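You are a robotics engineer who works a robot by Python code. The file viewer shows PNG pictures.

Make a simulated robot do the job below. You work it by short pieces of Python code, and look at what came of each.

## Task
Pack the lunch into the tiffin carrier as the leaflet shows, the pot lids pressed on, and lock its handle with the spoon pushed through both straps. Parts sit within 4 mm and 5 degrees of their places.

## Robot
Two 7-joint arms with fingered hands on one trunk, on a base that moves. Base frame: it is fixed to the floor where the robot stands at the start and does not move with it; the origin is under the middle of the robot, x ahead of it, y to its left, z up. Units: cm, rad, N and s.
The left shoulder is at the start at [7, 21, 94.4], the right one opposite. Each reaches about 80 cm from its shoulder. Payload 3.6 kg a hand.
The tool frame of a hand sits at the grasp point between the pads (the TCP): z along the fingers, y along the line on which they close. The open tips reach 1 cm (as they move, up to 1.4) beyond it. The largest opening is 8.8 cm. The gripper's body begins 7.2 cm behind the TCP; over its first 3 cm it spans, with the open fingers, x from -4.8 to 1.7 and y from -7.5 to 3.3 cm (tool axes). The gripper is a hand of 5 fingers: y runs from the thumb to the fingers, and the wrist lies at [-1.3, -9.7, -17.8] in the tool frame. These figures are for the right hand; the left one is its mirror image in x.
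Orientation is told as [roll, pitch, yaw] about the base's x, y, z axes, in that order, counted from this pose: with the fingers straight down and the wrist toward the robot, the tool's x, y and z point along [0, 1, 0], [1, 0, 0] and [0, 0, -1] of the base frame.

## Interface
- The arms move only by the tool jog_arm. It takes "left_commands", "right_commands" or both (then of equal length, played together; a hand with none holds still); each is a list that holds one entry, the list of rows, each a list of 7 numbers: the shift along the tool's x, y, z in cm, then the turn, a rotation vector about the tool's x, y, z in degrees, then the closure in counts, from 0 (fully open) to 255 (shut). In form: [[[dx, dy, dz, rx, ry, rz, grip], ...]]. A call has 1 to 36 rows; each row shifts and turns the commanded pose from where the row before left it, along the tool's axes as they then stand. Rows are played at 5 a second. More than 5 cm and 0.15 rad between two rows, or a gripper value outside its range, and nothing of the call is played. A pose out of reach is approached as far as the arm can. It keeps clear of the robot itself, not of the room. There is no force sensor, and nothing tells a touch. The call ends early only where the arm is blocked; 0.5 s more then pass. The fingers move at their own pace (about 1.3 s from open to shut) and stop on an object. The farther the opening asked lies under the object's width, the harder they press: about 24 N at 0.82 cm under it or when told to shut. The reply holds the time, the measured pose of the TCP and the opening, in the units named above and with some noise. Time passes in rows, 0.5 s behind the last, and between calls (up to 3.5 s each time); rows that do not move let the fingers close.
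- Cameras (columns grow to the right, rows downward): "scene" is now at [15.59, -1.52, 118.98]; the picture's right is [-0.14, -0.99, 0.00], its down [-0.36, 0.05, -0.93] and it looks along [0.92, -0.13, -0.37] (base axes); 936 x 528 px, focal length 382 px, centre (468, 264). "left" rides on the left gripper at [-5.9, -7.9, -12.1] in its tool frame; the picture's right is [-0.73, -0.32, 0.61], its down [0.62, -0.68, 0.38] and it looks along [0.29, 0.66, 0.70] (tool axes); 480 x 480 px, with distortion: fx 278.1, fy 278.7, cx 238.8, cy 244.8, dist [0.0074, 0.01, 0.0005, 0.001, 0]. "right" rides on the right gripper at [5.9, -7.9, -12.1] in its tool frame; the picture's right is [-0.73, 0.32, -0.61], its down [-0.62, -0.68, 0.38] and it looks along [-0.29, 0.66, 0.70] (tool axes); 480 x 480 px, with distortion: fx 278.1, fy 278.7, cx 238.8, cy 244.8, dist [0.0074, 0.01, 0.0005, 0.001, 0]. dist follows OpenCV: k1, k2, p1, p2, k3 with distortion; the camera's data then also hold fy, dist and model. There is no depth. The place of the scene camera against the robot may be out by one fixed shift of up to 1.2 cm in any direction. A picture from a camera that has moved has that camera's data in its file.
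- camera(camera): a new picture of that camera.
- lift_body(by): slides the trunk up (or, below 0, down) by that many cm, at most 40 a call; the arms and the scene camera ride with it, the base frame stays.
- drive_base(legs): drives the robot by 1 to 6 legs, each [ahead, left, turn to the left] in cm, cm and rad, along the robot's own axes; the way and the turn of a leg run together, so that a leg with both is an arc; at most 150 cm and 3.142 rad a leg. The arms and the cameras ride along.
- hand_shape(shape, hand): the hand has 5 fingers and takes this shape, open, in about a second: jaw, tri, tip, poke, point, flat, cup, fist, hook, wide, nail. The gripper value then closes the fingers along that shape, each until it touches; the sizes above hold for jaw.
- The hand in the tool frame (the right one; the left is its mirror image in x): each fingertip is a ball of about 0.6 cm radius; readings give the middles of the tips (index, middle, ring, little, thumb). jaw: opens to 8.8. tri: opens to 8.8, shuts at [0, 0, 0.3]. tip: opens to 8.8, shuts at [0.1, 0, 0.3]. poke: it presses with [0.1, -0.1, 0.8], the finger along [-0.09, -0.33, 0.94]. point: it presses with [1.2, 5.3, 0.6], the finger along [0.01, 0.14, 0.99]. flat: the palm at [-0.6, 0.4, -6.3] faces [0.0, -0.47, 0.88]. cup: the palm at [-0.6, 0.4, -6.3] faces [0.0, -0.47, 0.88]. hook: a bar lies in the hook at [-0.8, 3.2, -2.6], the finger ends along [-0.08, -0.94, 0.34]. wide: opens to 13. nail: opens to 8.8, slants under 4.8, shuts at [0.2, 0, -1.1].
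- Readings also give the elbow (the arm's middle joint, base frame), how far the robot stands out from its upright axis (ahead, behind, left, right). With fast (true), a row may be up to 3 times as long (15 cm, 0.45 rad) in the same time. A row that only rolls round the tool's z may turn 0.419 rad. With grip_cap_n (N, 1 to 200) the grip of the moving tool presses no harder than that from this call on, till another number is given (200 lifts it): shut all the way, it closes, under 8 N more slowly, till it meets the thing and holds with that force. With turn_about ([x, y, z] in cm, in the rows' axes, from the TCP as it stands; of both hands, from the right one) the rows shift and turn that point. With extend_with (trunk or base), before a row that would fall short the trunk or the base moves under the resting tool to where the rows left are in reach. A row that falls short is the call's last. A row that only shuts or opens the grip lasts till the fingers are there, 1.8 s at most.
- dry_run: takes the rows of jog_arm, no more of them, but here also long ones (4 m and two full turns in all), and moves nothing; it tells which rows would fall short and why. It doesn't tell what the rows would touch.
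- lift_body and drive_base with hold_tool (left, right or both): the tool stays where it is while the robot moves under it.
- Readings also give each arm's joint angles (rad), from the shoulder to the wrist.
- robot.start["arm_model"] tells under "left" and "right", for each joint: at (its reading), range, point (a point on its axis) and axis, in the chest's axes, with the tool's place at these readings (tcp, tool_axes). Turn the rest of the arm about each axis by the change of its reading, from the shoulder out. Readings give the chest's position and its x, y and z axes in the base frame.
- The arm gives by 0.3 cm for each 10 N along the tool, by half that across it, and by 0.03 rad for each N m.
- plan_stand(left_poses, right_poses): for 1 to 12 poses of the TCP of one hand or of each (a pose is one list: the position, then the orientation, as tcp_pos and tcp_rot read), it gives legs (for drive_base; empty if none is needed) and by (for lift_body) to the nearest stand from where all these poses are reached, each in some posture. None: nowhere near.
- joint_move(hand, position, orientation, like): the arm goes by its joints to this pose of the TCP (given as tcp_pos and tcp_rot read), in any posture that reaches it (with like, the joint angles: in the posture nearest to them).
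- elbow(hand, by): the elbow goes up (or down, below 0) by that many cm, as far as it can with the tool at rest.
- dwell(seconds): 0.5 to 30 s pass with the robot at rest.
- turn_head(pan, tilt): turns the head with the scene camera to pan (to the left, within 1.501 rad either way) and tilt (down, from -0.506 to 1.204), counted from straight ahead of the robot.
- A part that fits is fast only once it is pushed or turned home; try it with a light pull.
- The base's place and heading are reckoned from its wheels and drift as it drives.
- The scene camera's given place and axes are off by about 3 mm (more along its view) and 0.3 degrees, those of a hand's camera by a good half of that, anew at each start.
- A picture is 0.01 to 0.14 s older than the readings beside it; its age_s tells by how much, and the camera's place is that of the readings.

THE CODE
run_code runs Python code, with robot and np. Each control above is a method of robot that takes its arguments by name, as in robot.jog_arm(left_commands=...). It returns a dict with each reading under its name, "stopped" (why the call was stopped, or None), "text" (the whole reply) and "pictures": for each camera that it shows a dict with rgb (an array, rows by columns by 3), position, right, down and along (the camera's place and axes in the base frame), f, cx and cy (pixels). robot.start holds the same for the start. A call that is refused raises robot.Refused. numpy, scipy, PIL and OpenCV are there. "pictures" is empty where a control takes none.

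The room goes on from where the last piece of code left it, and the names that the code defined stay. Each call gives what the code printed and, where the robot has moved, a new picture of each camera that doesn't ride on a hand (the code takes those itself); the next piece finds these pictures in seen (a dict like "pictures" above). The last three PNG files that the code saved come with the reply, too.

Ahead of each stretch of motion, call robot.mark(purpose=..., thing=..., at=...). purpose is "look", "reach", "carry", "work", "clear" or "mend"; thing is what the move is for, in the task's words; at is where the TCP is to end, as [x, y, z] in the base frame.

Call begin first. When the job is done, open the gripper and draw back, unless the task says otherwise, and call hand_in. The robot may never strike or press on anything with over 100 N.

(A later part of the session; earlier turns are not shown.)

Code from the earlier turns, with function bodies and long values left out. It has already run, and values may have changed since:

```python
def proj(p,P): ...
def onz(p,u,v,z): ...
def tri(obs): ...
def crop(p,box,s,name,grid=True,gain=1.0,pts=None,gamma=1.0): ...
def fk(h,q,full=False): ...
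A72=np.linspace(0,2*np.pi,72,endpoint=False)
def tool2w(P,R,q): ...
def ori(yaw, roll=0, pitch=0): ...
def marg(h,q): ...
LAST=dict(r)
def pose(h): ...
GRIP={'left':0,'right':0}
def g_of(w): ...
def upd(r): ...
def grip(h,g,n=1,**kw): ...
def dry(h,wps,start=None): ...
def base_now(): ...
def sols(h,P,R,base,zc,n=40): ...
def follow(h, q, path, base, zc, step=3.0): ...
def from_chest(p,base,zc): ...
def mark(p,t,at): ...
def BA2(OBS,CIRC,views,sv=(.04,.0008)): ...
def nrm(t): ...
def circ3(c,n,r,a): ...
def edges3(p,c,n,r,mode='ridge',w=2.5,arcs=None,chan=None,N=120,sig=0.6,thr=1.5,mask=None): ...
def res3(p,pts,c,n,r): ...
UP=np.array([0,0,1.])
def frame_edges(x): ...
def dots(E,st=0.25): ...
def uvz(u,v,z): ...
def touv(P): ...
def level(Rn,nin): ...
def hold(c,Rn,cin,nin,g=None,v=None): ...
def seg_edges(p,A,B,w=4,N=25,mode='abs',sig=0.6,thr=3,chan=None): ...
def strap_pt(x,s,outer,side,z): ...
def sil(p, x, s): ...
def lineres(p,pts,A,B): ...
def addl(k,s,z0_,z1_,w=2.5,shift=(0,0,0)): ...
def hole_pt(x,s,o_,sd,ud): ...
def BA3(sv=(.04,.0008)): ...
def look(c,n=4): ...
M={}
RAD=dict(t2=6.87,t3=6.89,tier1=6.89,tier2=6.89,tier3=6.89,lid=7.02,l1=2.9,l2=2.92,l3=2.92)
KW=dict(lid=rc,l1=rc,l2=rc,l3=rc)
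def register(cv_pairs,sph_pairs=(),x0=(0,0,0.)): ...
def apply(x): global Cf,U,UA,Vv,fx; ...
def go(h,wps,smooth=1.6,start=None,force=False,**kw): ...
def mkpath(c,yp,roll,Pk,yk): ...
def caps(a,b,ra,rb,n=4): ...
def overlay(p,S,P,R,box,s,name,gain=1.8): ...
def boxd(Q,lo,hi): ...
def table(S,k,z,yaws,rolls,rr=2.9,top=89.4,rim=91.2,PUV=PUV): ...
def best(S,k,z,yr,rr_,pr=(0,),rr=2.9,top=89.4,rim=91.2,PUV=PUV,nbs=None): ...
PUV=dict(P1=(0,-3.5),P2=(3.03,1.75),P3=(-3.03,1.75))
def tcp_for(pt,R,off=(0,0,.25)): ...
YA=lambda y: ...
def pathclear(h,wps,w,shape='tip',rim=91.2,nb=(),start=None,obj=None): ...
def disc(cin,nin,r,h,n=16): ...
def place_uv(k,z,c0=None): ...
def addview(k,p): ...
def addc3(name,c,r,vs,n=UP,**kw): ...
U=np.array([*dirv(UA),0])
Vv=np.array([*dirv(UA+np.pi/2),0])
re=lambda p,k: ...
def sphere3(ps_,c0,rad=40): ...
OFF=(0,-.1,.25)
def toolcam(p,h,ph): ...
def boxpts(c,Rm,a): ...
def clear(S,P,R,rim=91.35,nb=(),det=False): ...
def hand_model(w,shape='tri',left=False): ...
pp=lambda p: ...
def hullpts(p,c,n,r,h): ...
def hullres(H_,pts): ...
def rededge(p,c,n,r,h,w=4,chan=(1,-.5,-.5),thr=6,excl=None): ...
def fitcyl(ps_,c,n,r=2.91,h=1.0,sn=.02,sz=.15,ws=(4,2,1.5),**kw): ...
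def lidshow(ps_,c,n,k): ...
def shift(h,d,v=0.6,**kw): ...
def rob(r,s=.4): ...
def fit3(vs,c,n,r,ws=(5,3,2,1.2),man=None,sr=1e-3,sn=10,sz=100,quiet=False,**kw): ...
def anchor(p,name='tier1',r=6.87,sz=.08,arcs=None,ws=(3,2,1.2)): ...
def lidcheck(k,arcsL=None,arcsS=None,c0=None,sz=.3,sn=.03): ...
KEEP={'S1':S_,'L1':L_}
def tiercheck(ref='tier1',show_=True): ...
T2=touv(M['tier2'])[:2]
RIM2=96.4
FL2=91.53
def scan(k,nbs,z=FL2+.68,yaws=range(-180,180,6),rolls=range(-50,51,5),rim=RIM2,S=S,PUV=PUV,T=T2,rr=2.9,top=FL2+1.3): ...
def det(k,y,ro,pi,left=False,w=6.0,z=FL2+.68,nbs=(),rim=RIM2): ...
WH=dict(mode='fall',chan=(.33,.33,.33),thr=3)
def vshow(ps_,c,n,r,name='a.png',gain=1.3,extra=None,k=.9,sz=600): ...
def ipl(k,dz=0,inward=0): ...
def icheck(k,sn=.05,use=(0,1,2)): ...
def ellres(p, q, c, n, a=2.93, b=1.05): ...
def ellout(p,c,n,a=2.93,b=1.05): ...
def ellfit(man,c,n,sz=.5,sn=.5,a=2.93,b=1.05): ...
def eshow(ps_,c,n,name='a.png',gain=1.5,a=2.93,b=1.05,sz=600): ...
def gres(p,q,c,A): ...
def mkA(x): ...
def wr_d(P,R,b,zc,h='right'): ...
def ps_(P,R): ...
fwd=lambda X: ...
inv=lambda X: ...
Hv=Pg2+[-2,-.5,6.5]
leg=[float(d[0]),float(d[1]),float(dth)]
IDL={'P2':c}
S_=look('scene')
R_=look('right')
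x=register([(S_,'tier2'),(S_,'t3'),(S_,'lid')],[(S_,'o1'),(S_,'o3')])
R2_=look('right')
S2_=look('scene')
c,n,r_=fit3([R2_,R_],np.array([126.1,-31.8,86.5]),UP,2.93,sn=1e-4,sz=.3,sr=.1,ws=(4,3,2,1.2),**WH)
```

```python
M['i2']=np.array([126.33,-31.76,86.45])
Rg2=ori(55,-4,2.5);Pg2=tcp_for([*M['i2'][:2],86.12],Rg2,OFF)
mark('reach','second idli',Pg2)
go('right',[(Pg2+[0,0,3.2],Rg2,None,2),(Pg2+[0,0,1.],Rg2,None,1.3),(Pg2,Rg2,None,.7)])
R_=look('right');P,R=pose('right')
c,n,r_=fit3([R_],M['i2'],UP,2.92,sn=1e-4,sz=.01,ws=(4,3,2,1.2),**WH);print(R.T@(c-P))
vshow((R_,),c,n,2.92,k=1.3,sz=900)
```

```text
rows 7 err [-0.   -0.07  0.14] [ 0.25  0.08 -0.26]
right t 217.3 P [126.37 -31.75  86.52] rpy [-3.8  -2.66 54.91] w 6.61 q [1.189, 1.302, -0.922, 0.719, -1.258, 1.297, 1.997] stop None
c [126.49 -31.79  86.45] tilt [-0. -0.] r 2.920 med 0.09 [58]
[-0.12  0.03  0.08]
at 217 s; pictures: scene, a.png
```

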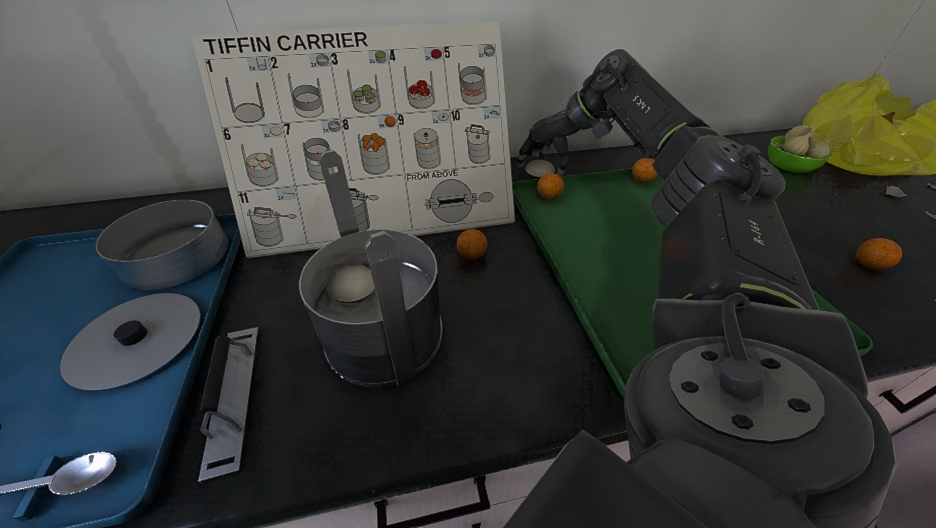

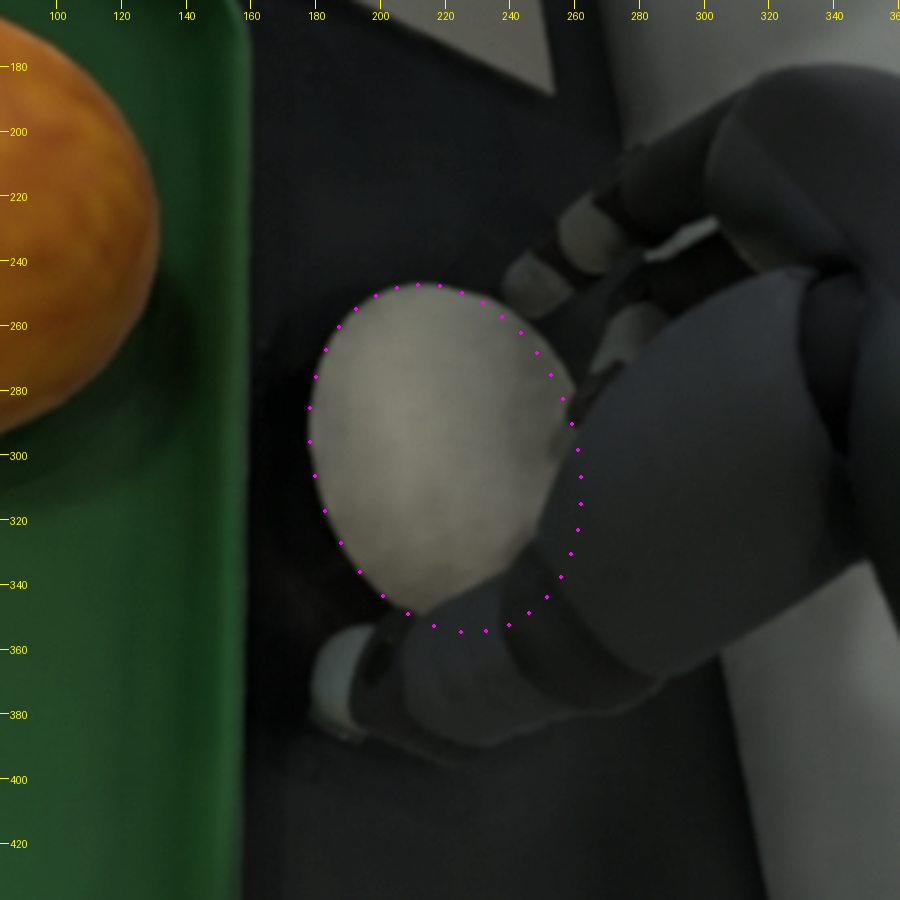

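```python
r=upd(robot.jog_arm(right_commands=[[[0,0,0.17,0,0,0,int(GRIP['right'])],[0,0,0,0,0,0,255]]],grip_cap_n=3));GRIP['right']=255
print(r['right_grip_width'],r['right_fingertips'],r['clock'])
R0=look('right');P,R=pose('right');print(P)
c,n,r_=fit3([R0],M['i2'],UP,2.92,sn=1e-4,sz=.01,ws=(4,3,2,1.2),**WH);cin=R.T@(c-P);nin=R.T@UP;print(cin)
vshow((R_,R0),c,n,2.92)
b,zc=base_now();qR=np.array(LAST['right_joint angles'])
Rp1=ori(YA(15),-4,3.5);Pp1=tcp_for(uvz(T2[0],T2[1]-3.45,FL2+.9),Rp1,OFF)
for z_ in (128,132,136):
    ss=sols('right',Pp1,Rp1,b,z_,n=30);ss.sort(key=lambda q:-marg('right',q))
    print(z_,len(ss),[(round(marg('right',q),2),np.round(q,1).tolist()) for q in ss[:3]])
```

```text
5.1 [[0.01, 3.15, 0.33], [-0.64, -0.29, -4.44], [-2.07, -0.49, -4.99], [-3.07, -0.72, -5.5], [0.02, -3.26, 0.18]] 218.9
[126.43 -31.75  86.19]
c [126.6  -31.83  86.45] tilt [-0.  0.] r 2.920 med 0.23 [50]
[-0.2   0.04 -0.24]
128 8 [(np.float64(0.12), [1.5, 1.1, -2.3, 2.4, 0.1, -1.2, 1.8]), (np.float64(0.12), [0.6, 1.2, -1.3, 2.4, 0.1, -1.3, 1.4]), (np.float64(0.12), [1.3, 1.2, -2.1, 2.4, 0.1, -1.2, 1.7])]
132 5 [(np.float64(0.22), [1.4, 1.0, -2.3, 2.3, 0.0, -1.2, 1.9]), (np.float64(0.2), [0.2, 1.1, -1.0, 2.3, 0.0, -1.2, 1.3]), (np.float64(0.2), [0.0, 1.0, -0.7, 2.3, 0.0, -1.2, 1.1])]
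136 11 [(np.float64(0.33), [-0.4, 0.2, -0.1, 2.2, -0.0, -1.1, 0.2]), (np.float64(0.33), [-0.4, 0.2, -0.1, 2.2, -0.0, -1.1, 0.2]), (np.float64(0.31), [-0.3, 0.7, -0.4, 2.2, -0.1, -1.1, 0.8])]
at 219 s; pictures: scene, a.png
```

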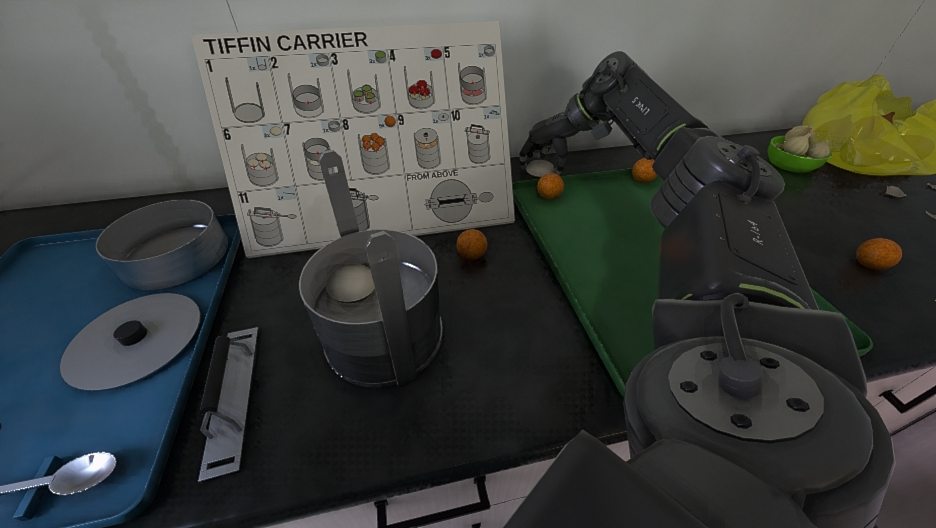

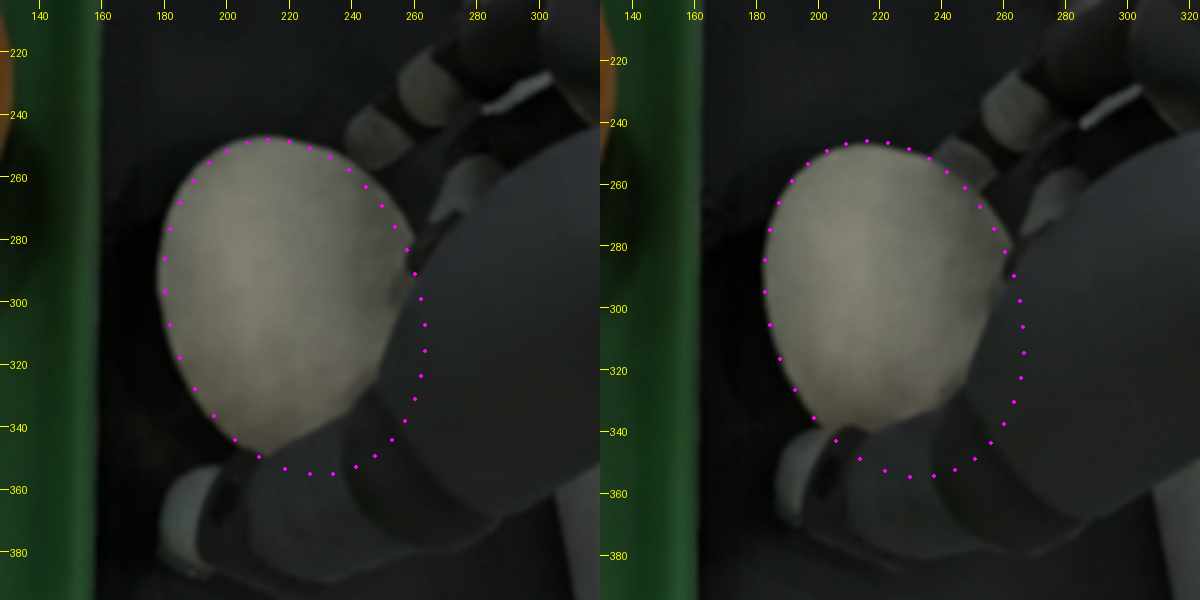

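```python
mark('carry','second idli',P+[0,0,29])
upd(robot.lift_body(by=29));print(LAST['stopped'],LAST['chest position'],LAST['right_grip_width'],LAST['right_fingertips'])
R1_=look('right');P,R=pose('right');vshow((R0,),c,n,2.92,name='b.png');vshow((R1_,),P+R@cin,R@nin,2.92)
b,zc=base_now();qR=np.array(LAST['right_joint angles']);print(P,qR)
def ipl(k,dz=0,inward=0): 
    p_=np.array(PUV[k]);return uvz(*(T2+p_*(1-inward/3.5)),FL2+1.05+dz)
def hold2(c,R,g=None,v=None): return (np.array(c,float)-R@cin,R,g,v)
tail=[hold2(ipl('P1',7.3)-1.2*U-9*Vv,Rp1,None,4),hold2(ipl('P1',6.5)-1.0*U,Rp1,None,2.5),hold2(ipl('P1',4.5,.3)-.3*U,Rp1,None,1.5),hold2(ipl('P1',1.2,.15),Rp1,None,1.3)]
for via in ([],[((108,-32,102),ori(45,-4,3),None,4.5)],[((105,-35,98),ori(60,-4,3),None,4.5)],[((100,-30,100),ori(30,-4,3),None,4.5)],[((112,-30,100),ori(20,-4,3),None,4.5)]):
    f=follow('right',qR,[(P,R)]+[w[:2] for w in via+tail],b,zc);print(f[:2],np.round(f[2],2),dry('right',via+tail).split('\n')[0][:140])
```

```text
None [52.03, 0.5, 132.94] 4.72 [[0.06, 2.89, 0.32], [-0.65, -0.24, -4.45], [-2.07, -0.52, -5.12], [-3.13, -0.62, -5.47], [0.0, -3.08, 0.28]]
[126.51 -31.72 115.14] [ 1.17  1.3  -0.92  0.72 -1.25  1.29  1.99]
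(np.float64(4.48), np.float64(0.03)) [-1.12  2.54  0.12  2.34  0.02 -0.9   2.5 ] right hand would fall short: row 3, 4 (row 3: joint 1, 2 at its end (1 is at the shoulder); short by 2.2 cm and 0.0 rad; another posture of 
(np.float64(0.02), np.float64(0.03)) [ 0.    0.98 -0.72  2.29  0.02 -1.22  1.11] every row is in reach
(np.float64(0.01), np.float64(0.03)) [ 0.68  1.15 -1.51  2.29  0.03 -1.21  1.51] every row is in reach
(np.float64(0.02), np.float64(0.03)) [ 0.2   1.07 -0.96  2.29  0.03 -1.22  1.26] every row is in reach
(np.float64(4.48), np.float64(0.03)) [-1.12  2.54  0.12  2.34  0.02 -0.9   2.5 ] right hand would fall short: row 4, 5 (row 4: joint 1, 2 at its end (1 is at the shoulder); short by 2.0 cm and 0.0 rad; another posture of
at 223 s; pictures: scene, b.png, a.png
```

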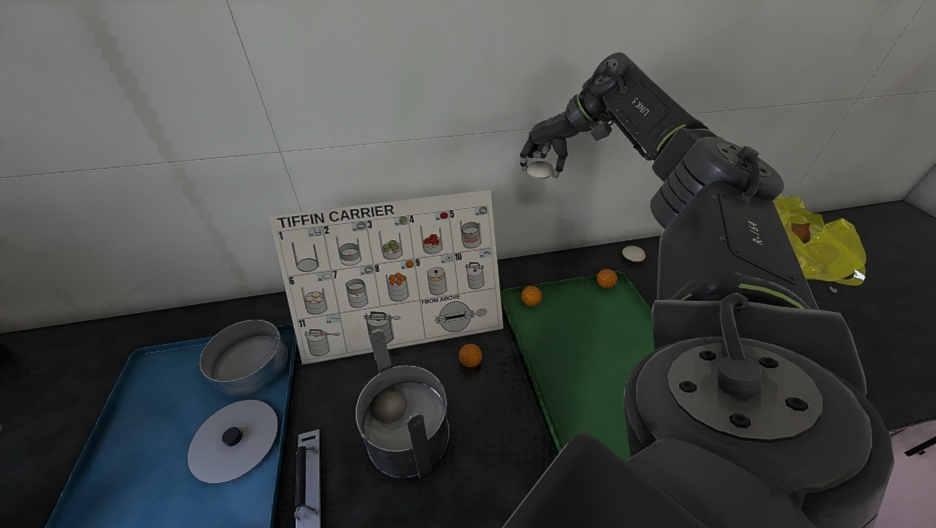

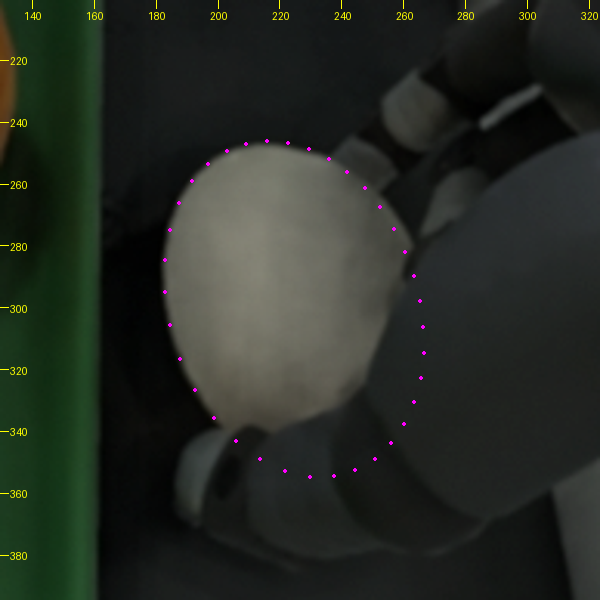

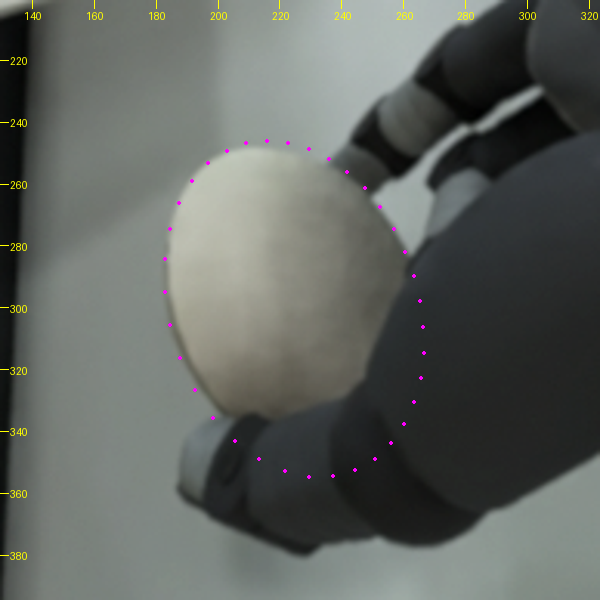

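```python
via=[((105,-35,98.5),ori(58,-4,3),None,4.5)]
nb=[(*touv(ipl('P2'))[:2],2.9,FL2+1.4)]
for y,ro,pi in ((15,-4,3.5),(17,-4,4),(19,-4,4),(17,-2,4),(17,-3,5),(19,-5,5),(21,-6,5)):
    Rp1=ori(YA(y),ro,pi)
    for dz in (1.2,.2):
        Pn=hold2(ipl('P1',dz,.1),Rp1)[0];d=clear(hand_model(4.8 if dz>1 else 5.7,'tip'),Pn,Rp1,RIM2,nb,True);print(y,ro,pi,dz,d['wall'],d['near'],d['nb0'][0])
```

```text
15 -4 3.5 1.2 (0.41, [0.0, -3.6, -3.2]) (0.4, [2.2, -6.3, -12.3]) 0.66
15 -4 3.5 0.2 (0.02, [-3.9, 0.9, -4.2]) (0.4, [2.2, -6.3, -12.3]) 0.27
17 -4 4 1.2 (0.31, [0.0, -3.6, -3.2]) (0.7, [3.0, -6.9, -12.5]) 0.58
17 -4 4 0.2 (0.02, [0.0, -3.8, -4.0]) (0.7, [3.0, -6.9, -12.5]) 0.17
19 -4 4 1.2 (0.23, [0.0, -3.6, -3.2]) (0.92, [3.0, -6.9, -12.5]) 0.5
19 -4 4 0.2 (-0.06, [0.0, -3.8, -4.0]) (0.92, [3.0, -6.9, -12.5]) 0.06
17 -2 4 1.2 (0.26, [0.0, -3.6, -3.2]) (0.85, [3.0, -6.9, -12.5]) 0.57
17 -2 4 0.2 (-0.12, [-3.6, -0.2, -4.2]) (0.85, [3.0, -6.9, -12.5]) 0.18
17 -3 5 1.2 (0.24, [0.0, -3.6, -3.2]) (0.96, [3.0, -6.9, -12.5]) 0.6
17 -3 5 0.2 (-0.07, [0.0, -3.8, -4.0]) (0.96, [3.0, -6.9, -12.5]) 0.19
19 -5 5 1.2 (0.21, [0.0, -3.6, -3.2]) (0.97, [2.2, -6.3, -12.3]) 0.52
19 -5 5 0.2 (-0.09, [0.0, -3.8, -4.0]) (0.97, [2.2, -6.3, -12.3]) 0.06
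21 -6 5 1.2 (0.15, [0.0, -3.6, -3.2]) (1.04, [1.2, -5.0, -13.2]) 0.44
21 -6 5 0.2 (-0.15, [0.0, -3.8, -4.0]) (1.04, [1.2, -5.0, -13.2]) -0.05
at 223 s; pictures: none, as the robot has not moved
```

```python
Rp1=ori(YA(15.5),-4,4)
tail=[hold2(ipl('P1',7.5)-1.0*U-9*Vv,Rp1,None,4),hold2(ipl('P1',6.8)-.9*U-.5*Vv,Rp1,None,2.5),hold2(ipl('P1',4.8,.25)-.4*U,Rp1,None,1.3),hold2(ipl('P1',1.3,.15)-.05*U,Rp1,None,1.1)]
pathclear('right',via+tail,4.8,'tip',RIM2,nb,obj=disc(cin+nin*.5,nin,2.93,1.2))
mark('carry','second idli',tail[-1][0])
go('right',via+tail)
upd(robot.turn_head(pan=-0.6,tilt=1.0))
P,R=pose('right');S_=look('scene');R_=look('right');L_=look('left')
aS=anchor(S_,'tier2');aR=anchor(R_,'tier2');print('\nkin',touv(P+R@cin)-touv(ipl('P1')))
u0,v0=proj(S_,M['tier2'])[0].astype(int)
crop(aS,(u0-70,v0-70,u0+90,v0+70),6,'a.png',gain=1.8,pts=np.vstack([proj(aS,circ3(ipl('P1',1.3),UP,2.92,A72[::2])),proj(aS,circ3(M['tier2'],UP,6.87,A72[::2]))]))
crop(R_,(0,0,480,480),2,'b.png',gain=1.3,pts=np.vstack([proj(R_,circ3(ipl('P1',1.3),UP,2.92,A72[::2])),proj(R_,circ3(M['tier2'],UP,6.87,A72))]))
crop(L_,(0,0,480,480),2,'c.png',gain=1.3)
```

```text
clear [39.2 37.3 34.8 32.7 30.9 29.6 27.7 24.7 21.1 17.3 13.4  9.7  6.1  3.6  2.7  2.3  1.6  1.1  0.5  0.5  0.5  0.4  0.3] {'wall': (0.37, [0.0, -3.6, -3.2]), 'near': (0.49, [2.2, -6.3, -12.3]), 'far': (3.66, [0.6, 3.6, -2.8]), 'nb0': (0.32, [1.9, 2.1, 0.4])}
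rows 23 err [-0.16 -0.17 -0.11] [-0.27  0.17  0.38]
right t 228.5 P [95.94 -0.92 93.52] rpy [-4.16 -3.71 29.17] w 4.59 q [0.513, 1.161, -1.34, 2.302, 0.007, -1.196, 1.442] stop None
anchor [ 0.1  -0.07 -0.  ] anchor [ 0.07 -0.07 -0.16] 
kin [-0.33  0.06  1.17]
at 230 s; pictures: scene, a.png, b.png, c.png
```

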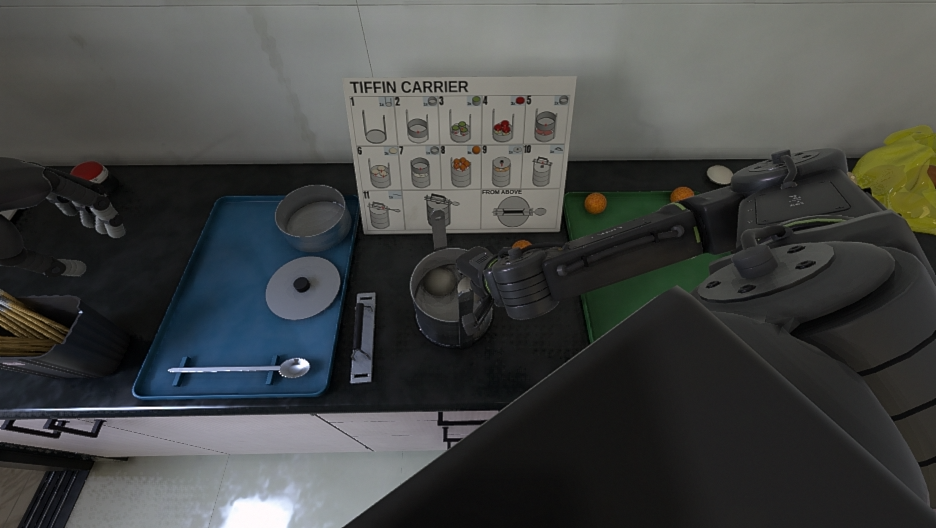

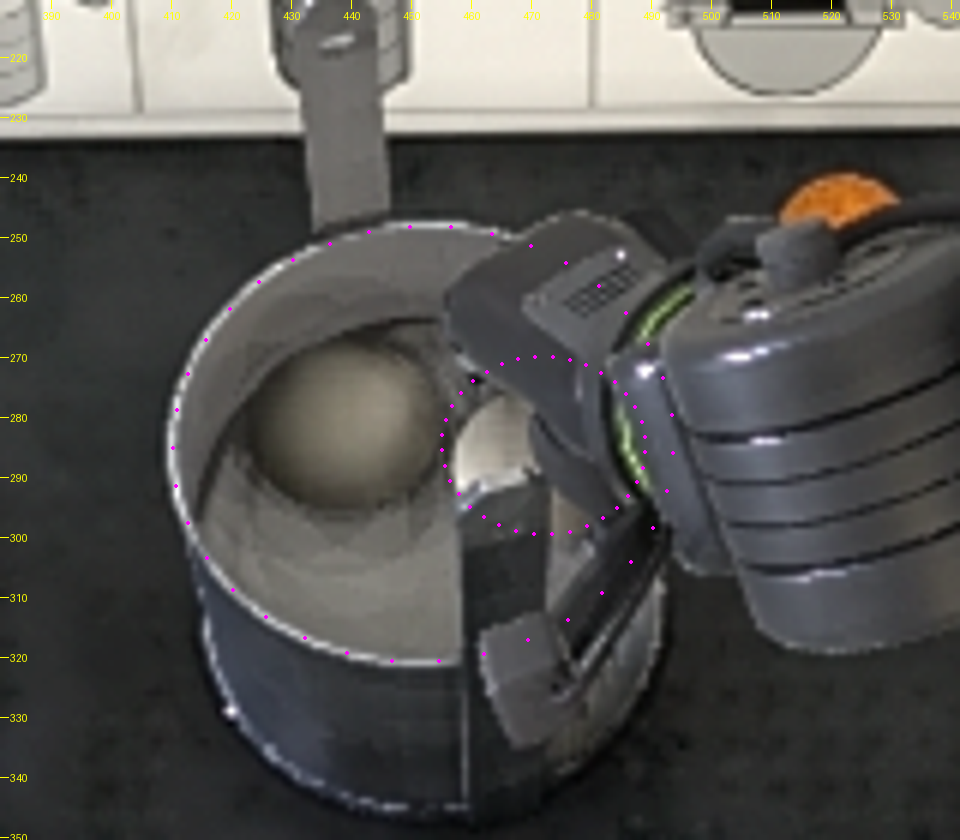

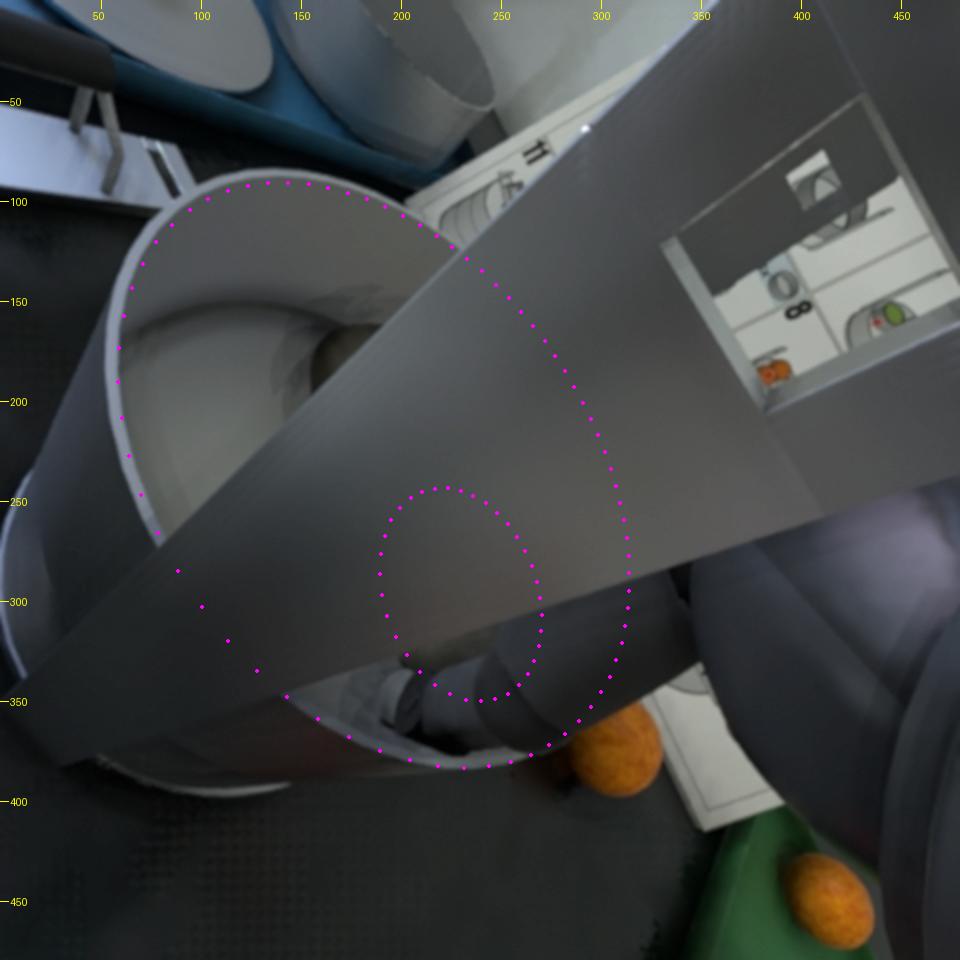

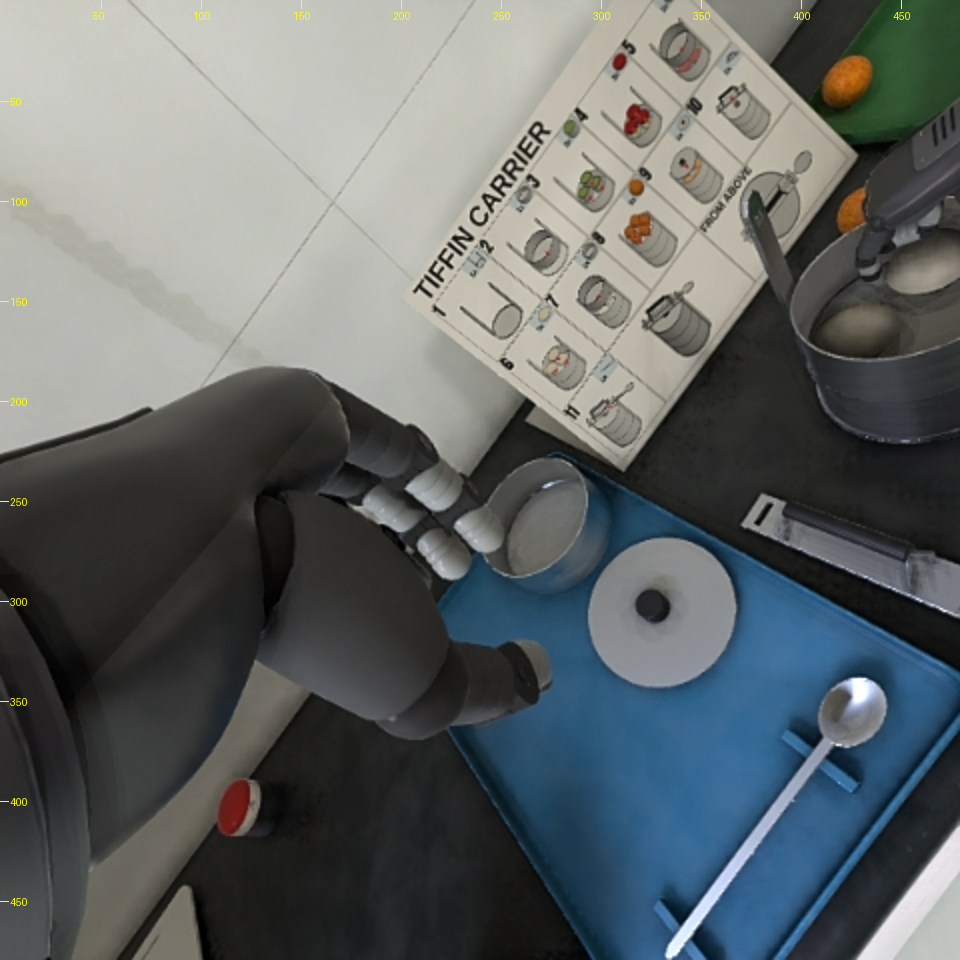

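```python
aL=anchor(L_,'tier2');ck=P+R@cin+(aR['position']-R_['position'])*.5
def sq_out(p,c,R,ay=2.55,a=2.92,b=1.05):
    n=UP;ey=R[:,1]-n*(n@R[:,1]);ey/=np.linalg.norm(ey);ex=np.cross(ey,n);A=np.outer(ex,ex)/a+np.outer(ey,ey)/ay+np.outer(n,n)/b
    o2=A@(p['position']-c);L=np.linalg.norm(o2);d=o2/L;e1=np.cross(d,[.3,.5,.1]);e1/=np.linalg.norm(e1);e2=np.cross(d,e1)
    return c+(d/L+np.sqrt(1-1/L**2)*(np.outer(np.cos(A72),e1)+np.outer(np.sin(A72),e2)))@np.linalg.inv(A).T
print(touv(ck)-touv(ipl('P1')))
crop(aS,(418,258,494,308),16,'a.png',gain=2,pts=np.vstack([proj(aS,sq_out(aS,ck,R)),proj(aS,ellout(aS,ipl('P2',.07),UP))]))
crop(aL,(400,105,480,185),13,'b.png',gain=2,pts=np.vstack([proj(aL,sq_out(aL,ck,R)),proj(aL,ellout(aL,ipl('P2',.07),UP))]))
```

```text
anchor [ 0.09 -0.05 -0.01] [-0.3   0.01  1.09]
at 230 s; pictures: a.png, b.png
```

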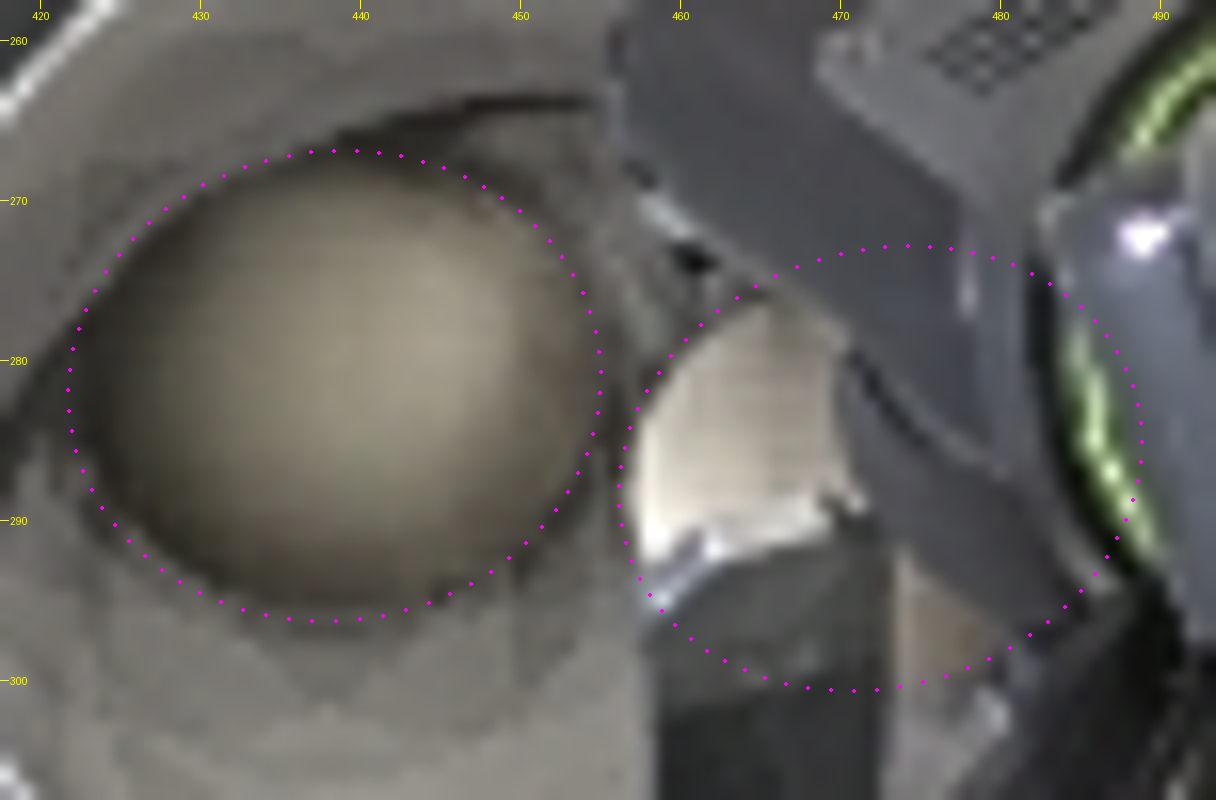

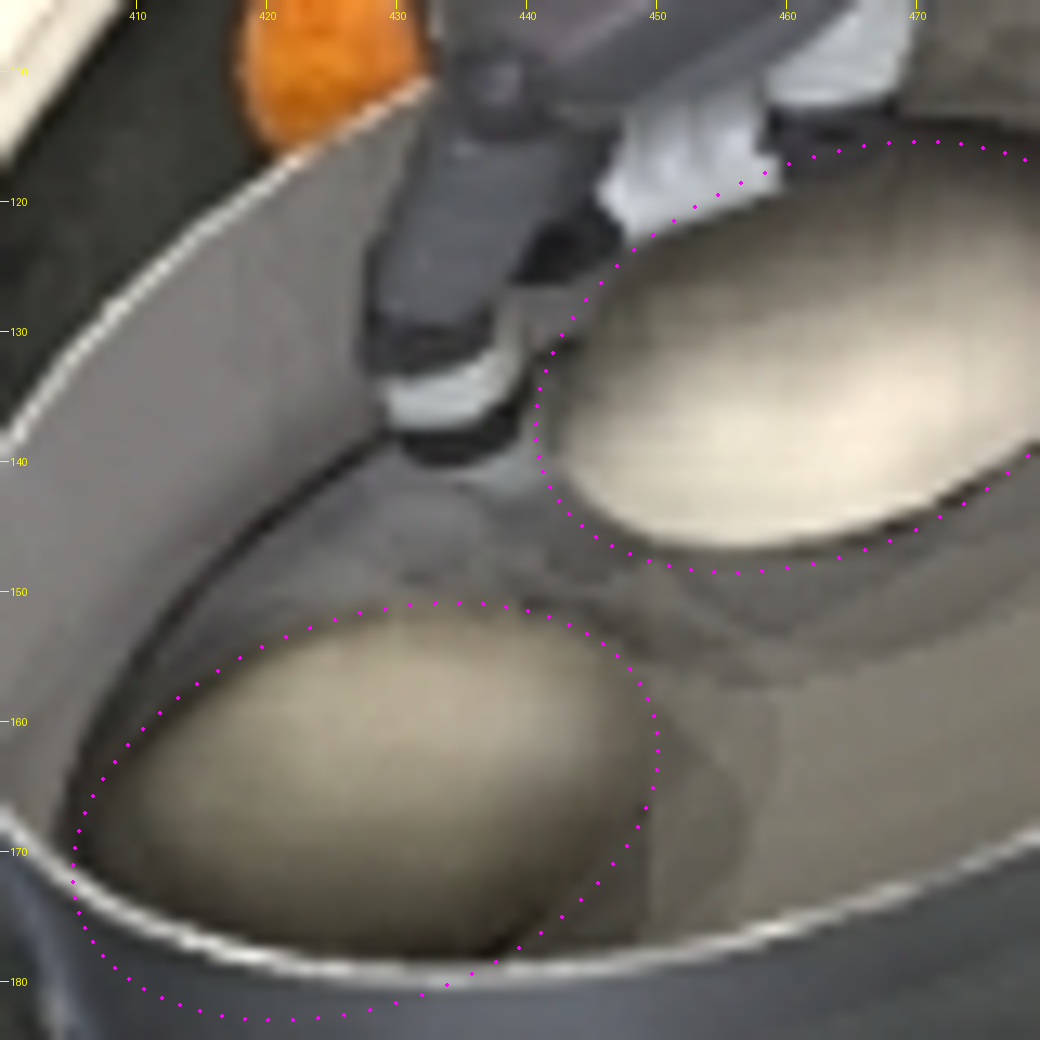

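```python
d=0.28*U+0.06*Vv+[0,0,-.92]
mark('carry','second idli',P+d)
go('right',[(P+d*[1,1,.5],R,None,.6),(P+d,R,None,.5)],start=(P,R),smooth=1.2)
mark('clear','second idli',P+d+[0,0,6])
grip('right',g_of(5.9))
P,R=pose('right');S_=look('scene');L_=look('left');aS=anchor(S_,'tier2');aL=anchor(L_,'tier2')
crop(aS,(418,258,494,308),16,'a.png',gain=2,pts=np.vstack([proj(aS,ellout(aS,ipl('P1',.07),UP)),proj(aS,ellout(aS,ipl('P2',.07),UP))]))
crop(aL,(400,105,480,185),13,'b.png',gain=2,pts=np.vstack([proj(aL,ellout(aL,ipl('P1',.07),UP)),proj(aL,ellout(aL,ipl('P2',.07),UP))]))
```

```text
rows 4 err [ 0.09 -0.09  0.18] [ 0.    0.08 -0.13]
right t 230.8 P [96.2  -0.87 92.75] rpy [-4.09 -3.67 29.15] w 4.59 q [0.504, 1.145, -1.342, 2.267, -0.005, -1.176, 1.443] stop None
w 6.16 [[0.0, 3.44, 0.44], [-0.68, -0.31, -4.0], [-2.15, -0.45, -4.68], [-3.02, -0.72, -5.14], [-0.04, -3.65, 0.26]] None
anchor [ 0.04 -0.07  0.01] anchor [ 0.08 -0.06 -0.01]
at 232 s; pictures: scene, a.png, b.png
```

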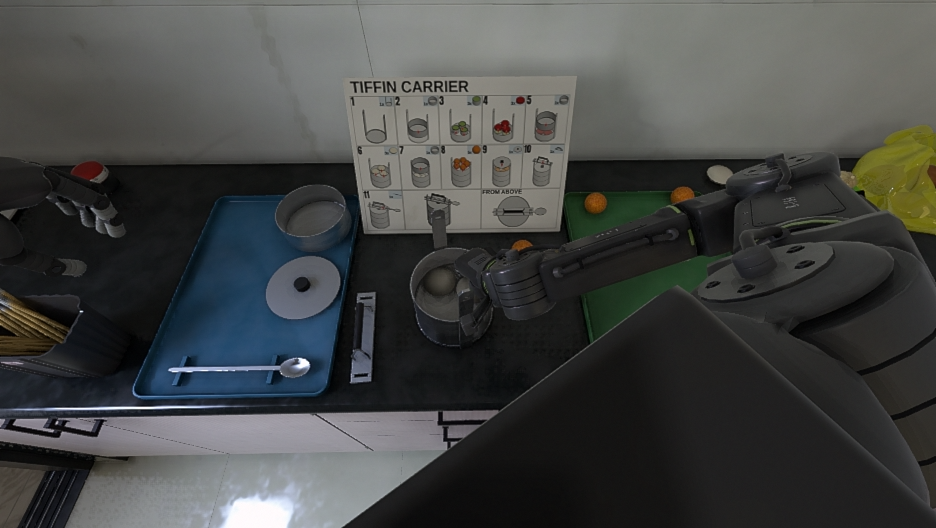

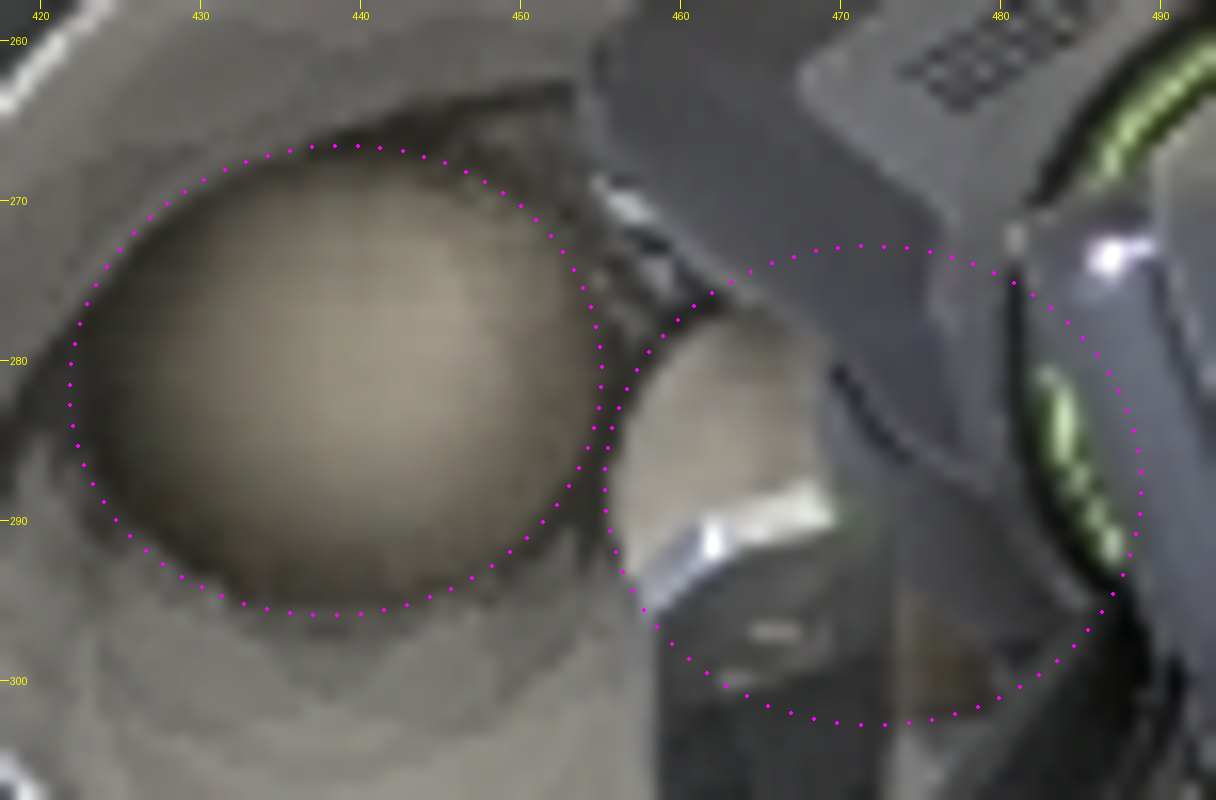

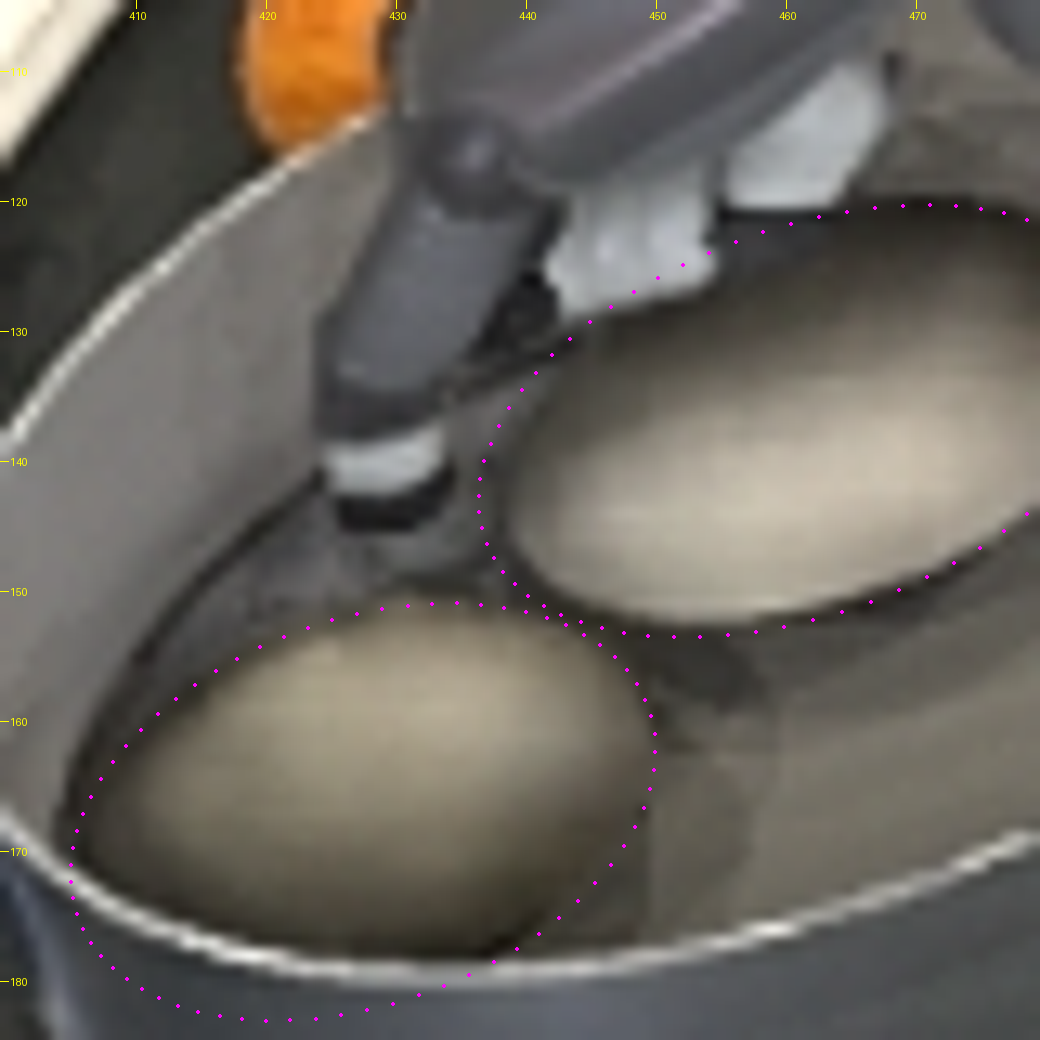

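```python
b,zc=base_now();qR=np.array(LAST['right_joint angles']);print(b,zc,M['i3'],M['o3'],M['o4'])
Hm=hand_model(6.8,'tip')
for yaw,ro,pi in ((-85,38,3),(-88,40,3),(-90,44,3),(-80,40,3),(-70,40,3),(-60,40,3),(-75,44,3)):
    Rg3=ori(yaw,ro,pi);Pg3=tcp_for([*M['i3'][:2],86.05],Rg3,OFF);W_=tool2w(Pg3,Rg3,Hm[:,:3]);tip=np.linalg.norm(Hm[:,:3]-[0,0,.3]-np.outer(np.sign(Hm[:,1]),[0,4,0]),axis=1)<1.6
    lo=(W_[:,2]-Hm[:,3])[~tip];i=np.argmin(lo)
    tr=boxd(W_,np.array([78,-55.2,80]),np.array([121.3,-25,87.0]))-Hm[:,3]
    print(yaw,ro,pi,'d',[round(wr_d(Pg3,Rg3,b,z_),1) for z_ in (98,101,104)],'low %.2f'%lo[i],np.round(Hm[~tip][i],1),'tray %.1f'%tr.min(),'o3 %.1f'%(np.linalg.norm(W_-M['o3'],axis=1)-Hm[:,3]-2.2).min(),'maxx %.1f'%(W_[:,0]+Hm[:,3]).max())
Rg3=ori(-85,40,3);Pg3=tcp_for([*M['i3'][:2],86.05],Rg3,OFF)
ss=sols('right',Pg3,Rg3,b,101,n=40);ss.sort(key=lambda q:-marg('right',q))
for q in ss[:8]:print(round(marg('right',q),2),np.round(q,1),from_chest(fk('right',q,True)[2][3],b,101))
```

```text
(np.float64(51.99), np.float64(0.69), 0.517) 133.08 [125.86 -62.71  86.33] [118.31 -49.71  87.98] [100.75 -57.    87.68]
-85 38 3 d [np.float64(59.5), np.float64(59.5), np.float64(59.7)] low 86.40 [ 0.  -4.3 -1.5  0.8] tray 3.6 o3 4.7 maxx 126.8
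-88 40 3 d [np.float64(59.1), np.float64(59.2), np.float64(59.4)] low 86.28 [-4.   1.4 -4.2  0.7] tray 3.5 o3 4.1 maxx 126.6
-90 44 3 d [np.float64(58.5), np.float64(58.6), np.float64(58.8)] low 85.86 [-4.   1.4 -4.2  0.7] tray 3.3 o3 3.5 maxx 126.6
-80 40 3 d [np.float64(59.4), np.float64(59.5), np.float64(59.6)] low 86.28 [-4.   1.4 -4.2  0.7] tray 3.5 o3 5.3 maxx 127.2
-70 40 3 d [np.float64(60.3), np.float64(60.3), np.float64(60.5)] low 86.28 [-4.   1.4 -4.2  0.7] tray 3.5 o3 6.8 maxx 127.9
-60 40 3 d [np.float64(61.7), np.float64(61.8), np.float64(62.0)] low 86.28 [-4.   1.4 -4.2  0.7] tray 3.7 o3 7.8 maxx 128.5
-75 44 3 d [np.float64(59.3), np.float64(59.4), np.float64(59.7)] low 85.86 [-4.   1.4 -4.2  0.7] tray 3.5 o3 6.0 maxx 127.5
0.49 [ 0.7  1.5 -0.5  0.5 -2.2  0.7 -1.6] [ 87.83 -37.95  98.81]
0.49 [ 1.2  1.   1.3  0.5 -0.9 -0.7  0.7] [ 93.81 -31.04  97.12]
0.49 [ 1.5  1.5 -1.7  0.5 -2.   0.7 -1.6] [ 87.86 -38.02 100.48]
0.49 [ 0.6  1.3  0.3  0.5  0.3 -0.8  1.3] [ 89.17 -36.24  95.65]
0.49 [ 0.7  1.2  0.4  0.5  0.2 -0.9  1.2] [ 89.52 -35.83  95.34]
0.49 [ 1.   1.   1.   0.5 -0.5 -0.8  0.9] [ 92.66 -32.26  95.52]
0.49 [ 1.4  1.   1.5  0.5 -1.2 -0.7  0.7] [ 94.31 -30.58  98.82]
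0.49 [ 1.   1.1  0.9  0.5 -0.4 -0.8  0.9] [ 92.11 -32.87  95.14]
at 232 s; pictures: none, as the robot has not moved
```

```python
Rg3=ori(-89,42,3);Pg3=tcp_for([*M['i3'][:2],86.07],Rg3,OFF);Hv=np.array([120.5,-59.5,99.])
ex=[(P+[0,0,3]-.05*U,R,None,1.2),(P+[0,0,5.3]-.4*U,R,None,1.8),(P+[0,0,7]-.9*U-1.*Vv,R,None,2.5),(P+[0,0,7.5]-1.*U-10*Vv,R,None,4),(np.array([104,-35,100.]),ori(-15,15,3),g_of(6.8),4.5),(Hv,Rg3,None,4.5)]
pathclear('right',ex,6.1,'tip',RIM2,nb)
print(dry('right',ex));f=follow('right',qR,[(P,R)]+[w[:2] for w in ex],b,zc);print(f)
f2=follow('right',f[2],[(Hv,Rg3),(Hv+[0,0,32],Rg3),(Pg3+[-1,.5,36],Rg3),(Pg3+[0,0,32],Rg3)],b,zc);print(f2)
```

```text
clear [ 0.   0.  -0.   0.3  1.   2.5  3.5  6.8 10.8 15.1 18.7 22.2 25.7 28.8 30.6 32.1 33.8 35.6 36.8 37.6 38.5 39.5 40.7 41.9 42.4] {'wall': (-0.02, [0.0, -4.0, -1.5]), 'near': (0.7, [2.2, -6.3, -12.3]), 'far': (3.38, [0.6, 4.0, -2.8]), 'nb0': (1.75, [0.1, 3.6, 0.3])}
every row is in reach
right fingertips at the last pose, as now bent (base frame): [[120.5, -63.1, 99.1], [117.1, -59.1, 101.8], [115.6, -58.9, 101.3], [114.7, -58.7, 101.0], [120.6, -56.0, 98.9]]
(np.float64(0.13), np.float64(0.03), array([ 0.48,  1.45, -1.35,  0.82,  0.61, -0.43,  2.83]))
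(np.float64(0.01), np.float64(0.22), array([ 0.63,  1.47, -0.54,  0.59,  0.85, -0.74,  1.7 ]))
at 232 s; pictures: scene
```

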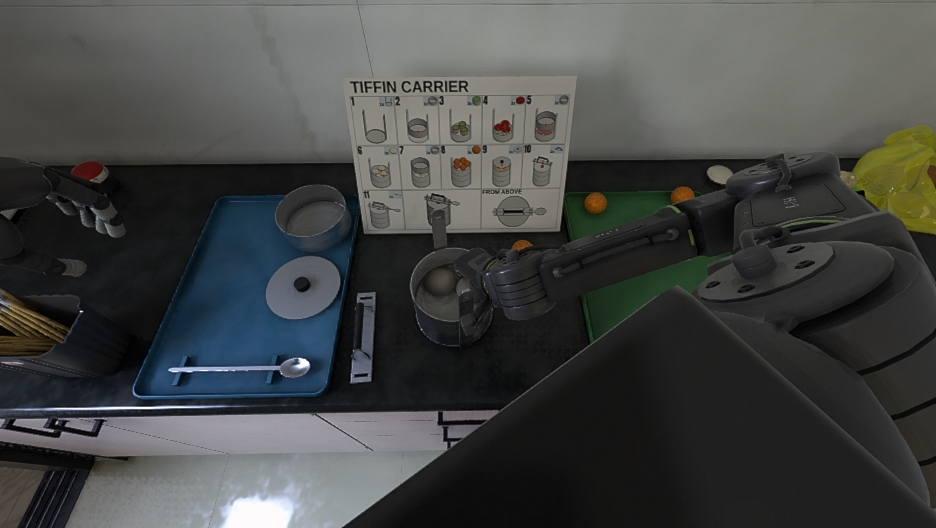

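```python
ex[0:2]=[(P+[0,0,1.2],R,None,1.0),(P+[0,0,3.3]+.12*Vv,R,None,1.4),(P+[0,0,5.5]-.3*U+.1*Vv,R,None,1.8)]
mark('reach','third idli',Hv)
go('right',ex)
S_=look('scene');L_=look('left');aS=anchor(S_,'tier2');aL=anchor(L_,'tier2');print()
for k in ('P1','P2'):
    c,n,r_=fit3([aL,aS],ipl(k,.07),UP,2.85,sn=.02,sz=.1,sr=.1,ws=(3,2,1.2),**WH);print(k,'seen',touv(c)-touv(ipl(k)));IDL[k]=c
crop(aS,(405,240,500,330),10,'a.png',gain=2,pts=np.vstack([proj(aS,ellout(aS,ipl(k,.07),UP)) for k in PUV]))
KEEP['S5']=S_;KEEP['L5']=L_
print(LAST['right_elbow'],pose('left')[0],LAST['chest position'])
```

```text
rows 25 err [ 0.08 -0.22  0.47] [-0.22 -0.21 -0.06]
right t 238.0 P [120.58 -59.72  99.47] rpy [ 42.25  -2.45 -91.08] w 7.02 q [1.168, 1.475, -2.169, 0.859, 0.62, -0.407, 2.981] stop None
anchor [ 0.08 -0.05 -0.02] anchor [ 0.04  0.15 -0.02] 
c [96.04 -1.01 92.73] tilt [ 0.33 -0.55] r 2.827 med 0.25 [83, 89]
P1 seen [-0.24  0.08  0.15]
c [98.    4.52 92.67] tilt [0.43 0.01] r 2.645 med 0.20 [83, 80]
P2 seen [-0.11 -0.22  0.09]
[86.92, -38.23, 129.05] [ 86.26  34.55 122.93] [52.07, 0.61, 132.73]
at 238 s; pictures: scene, a.png
```

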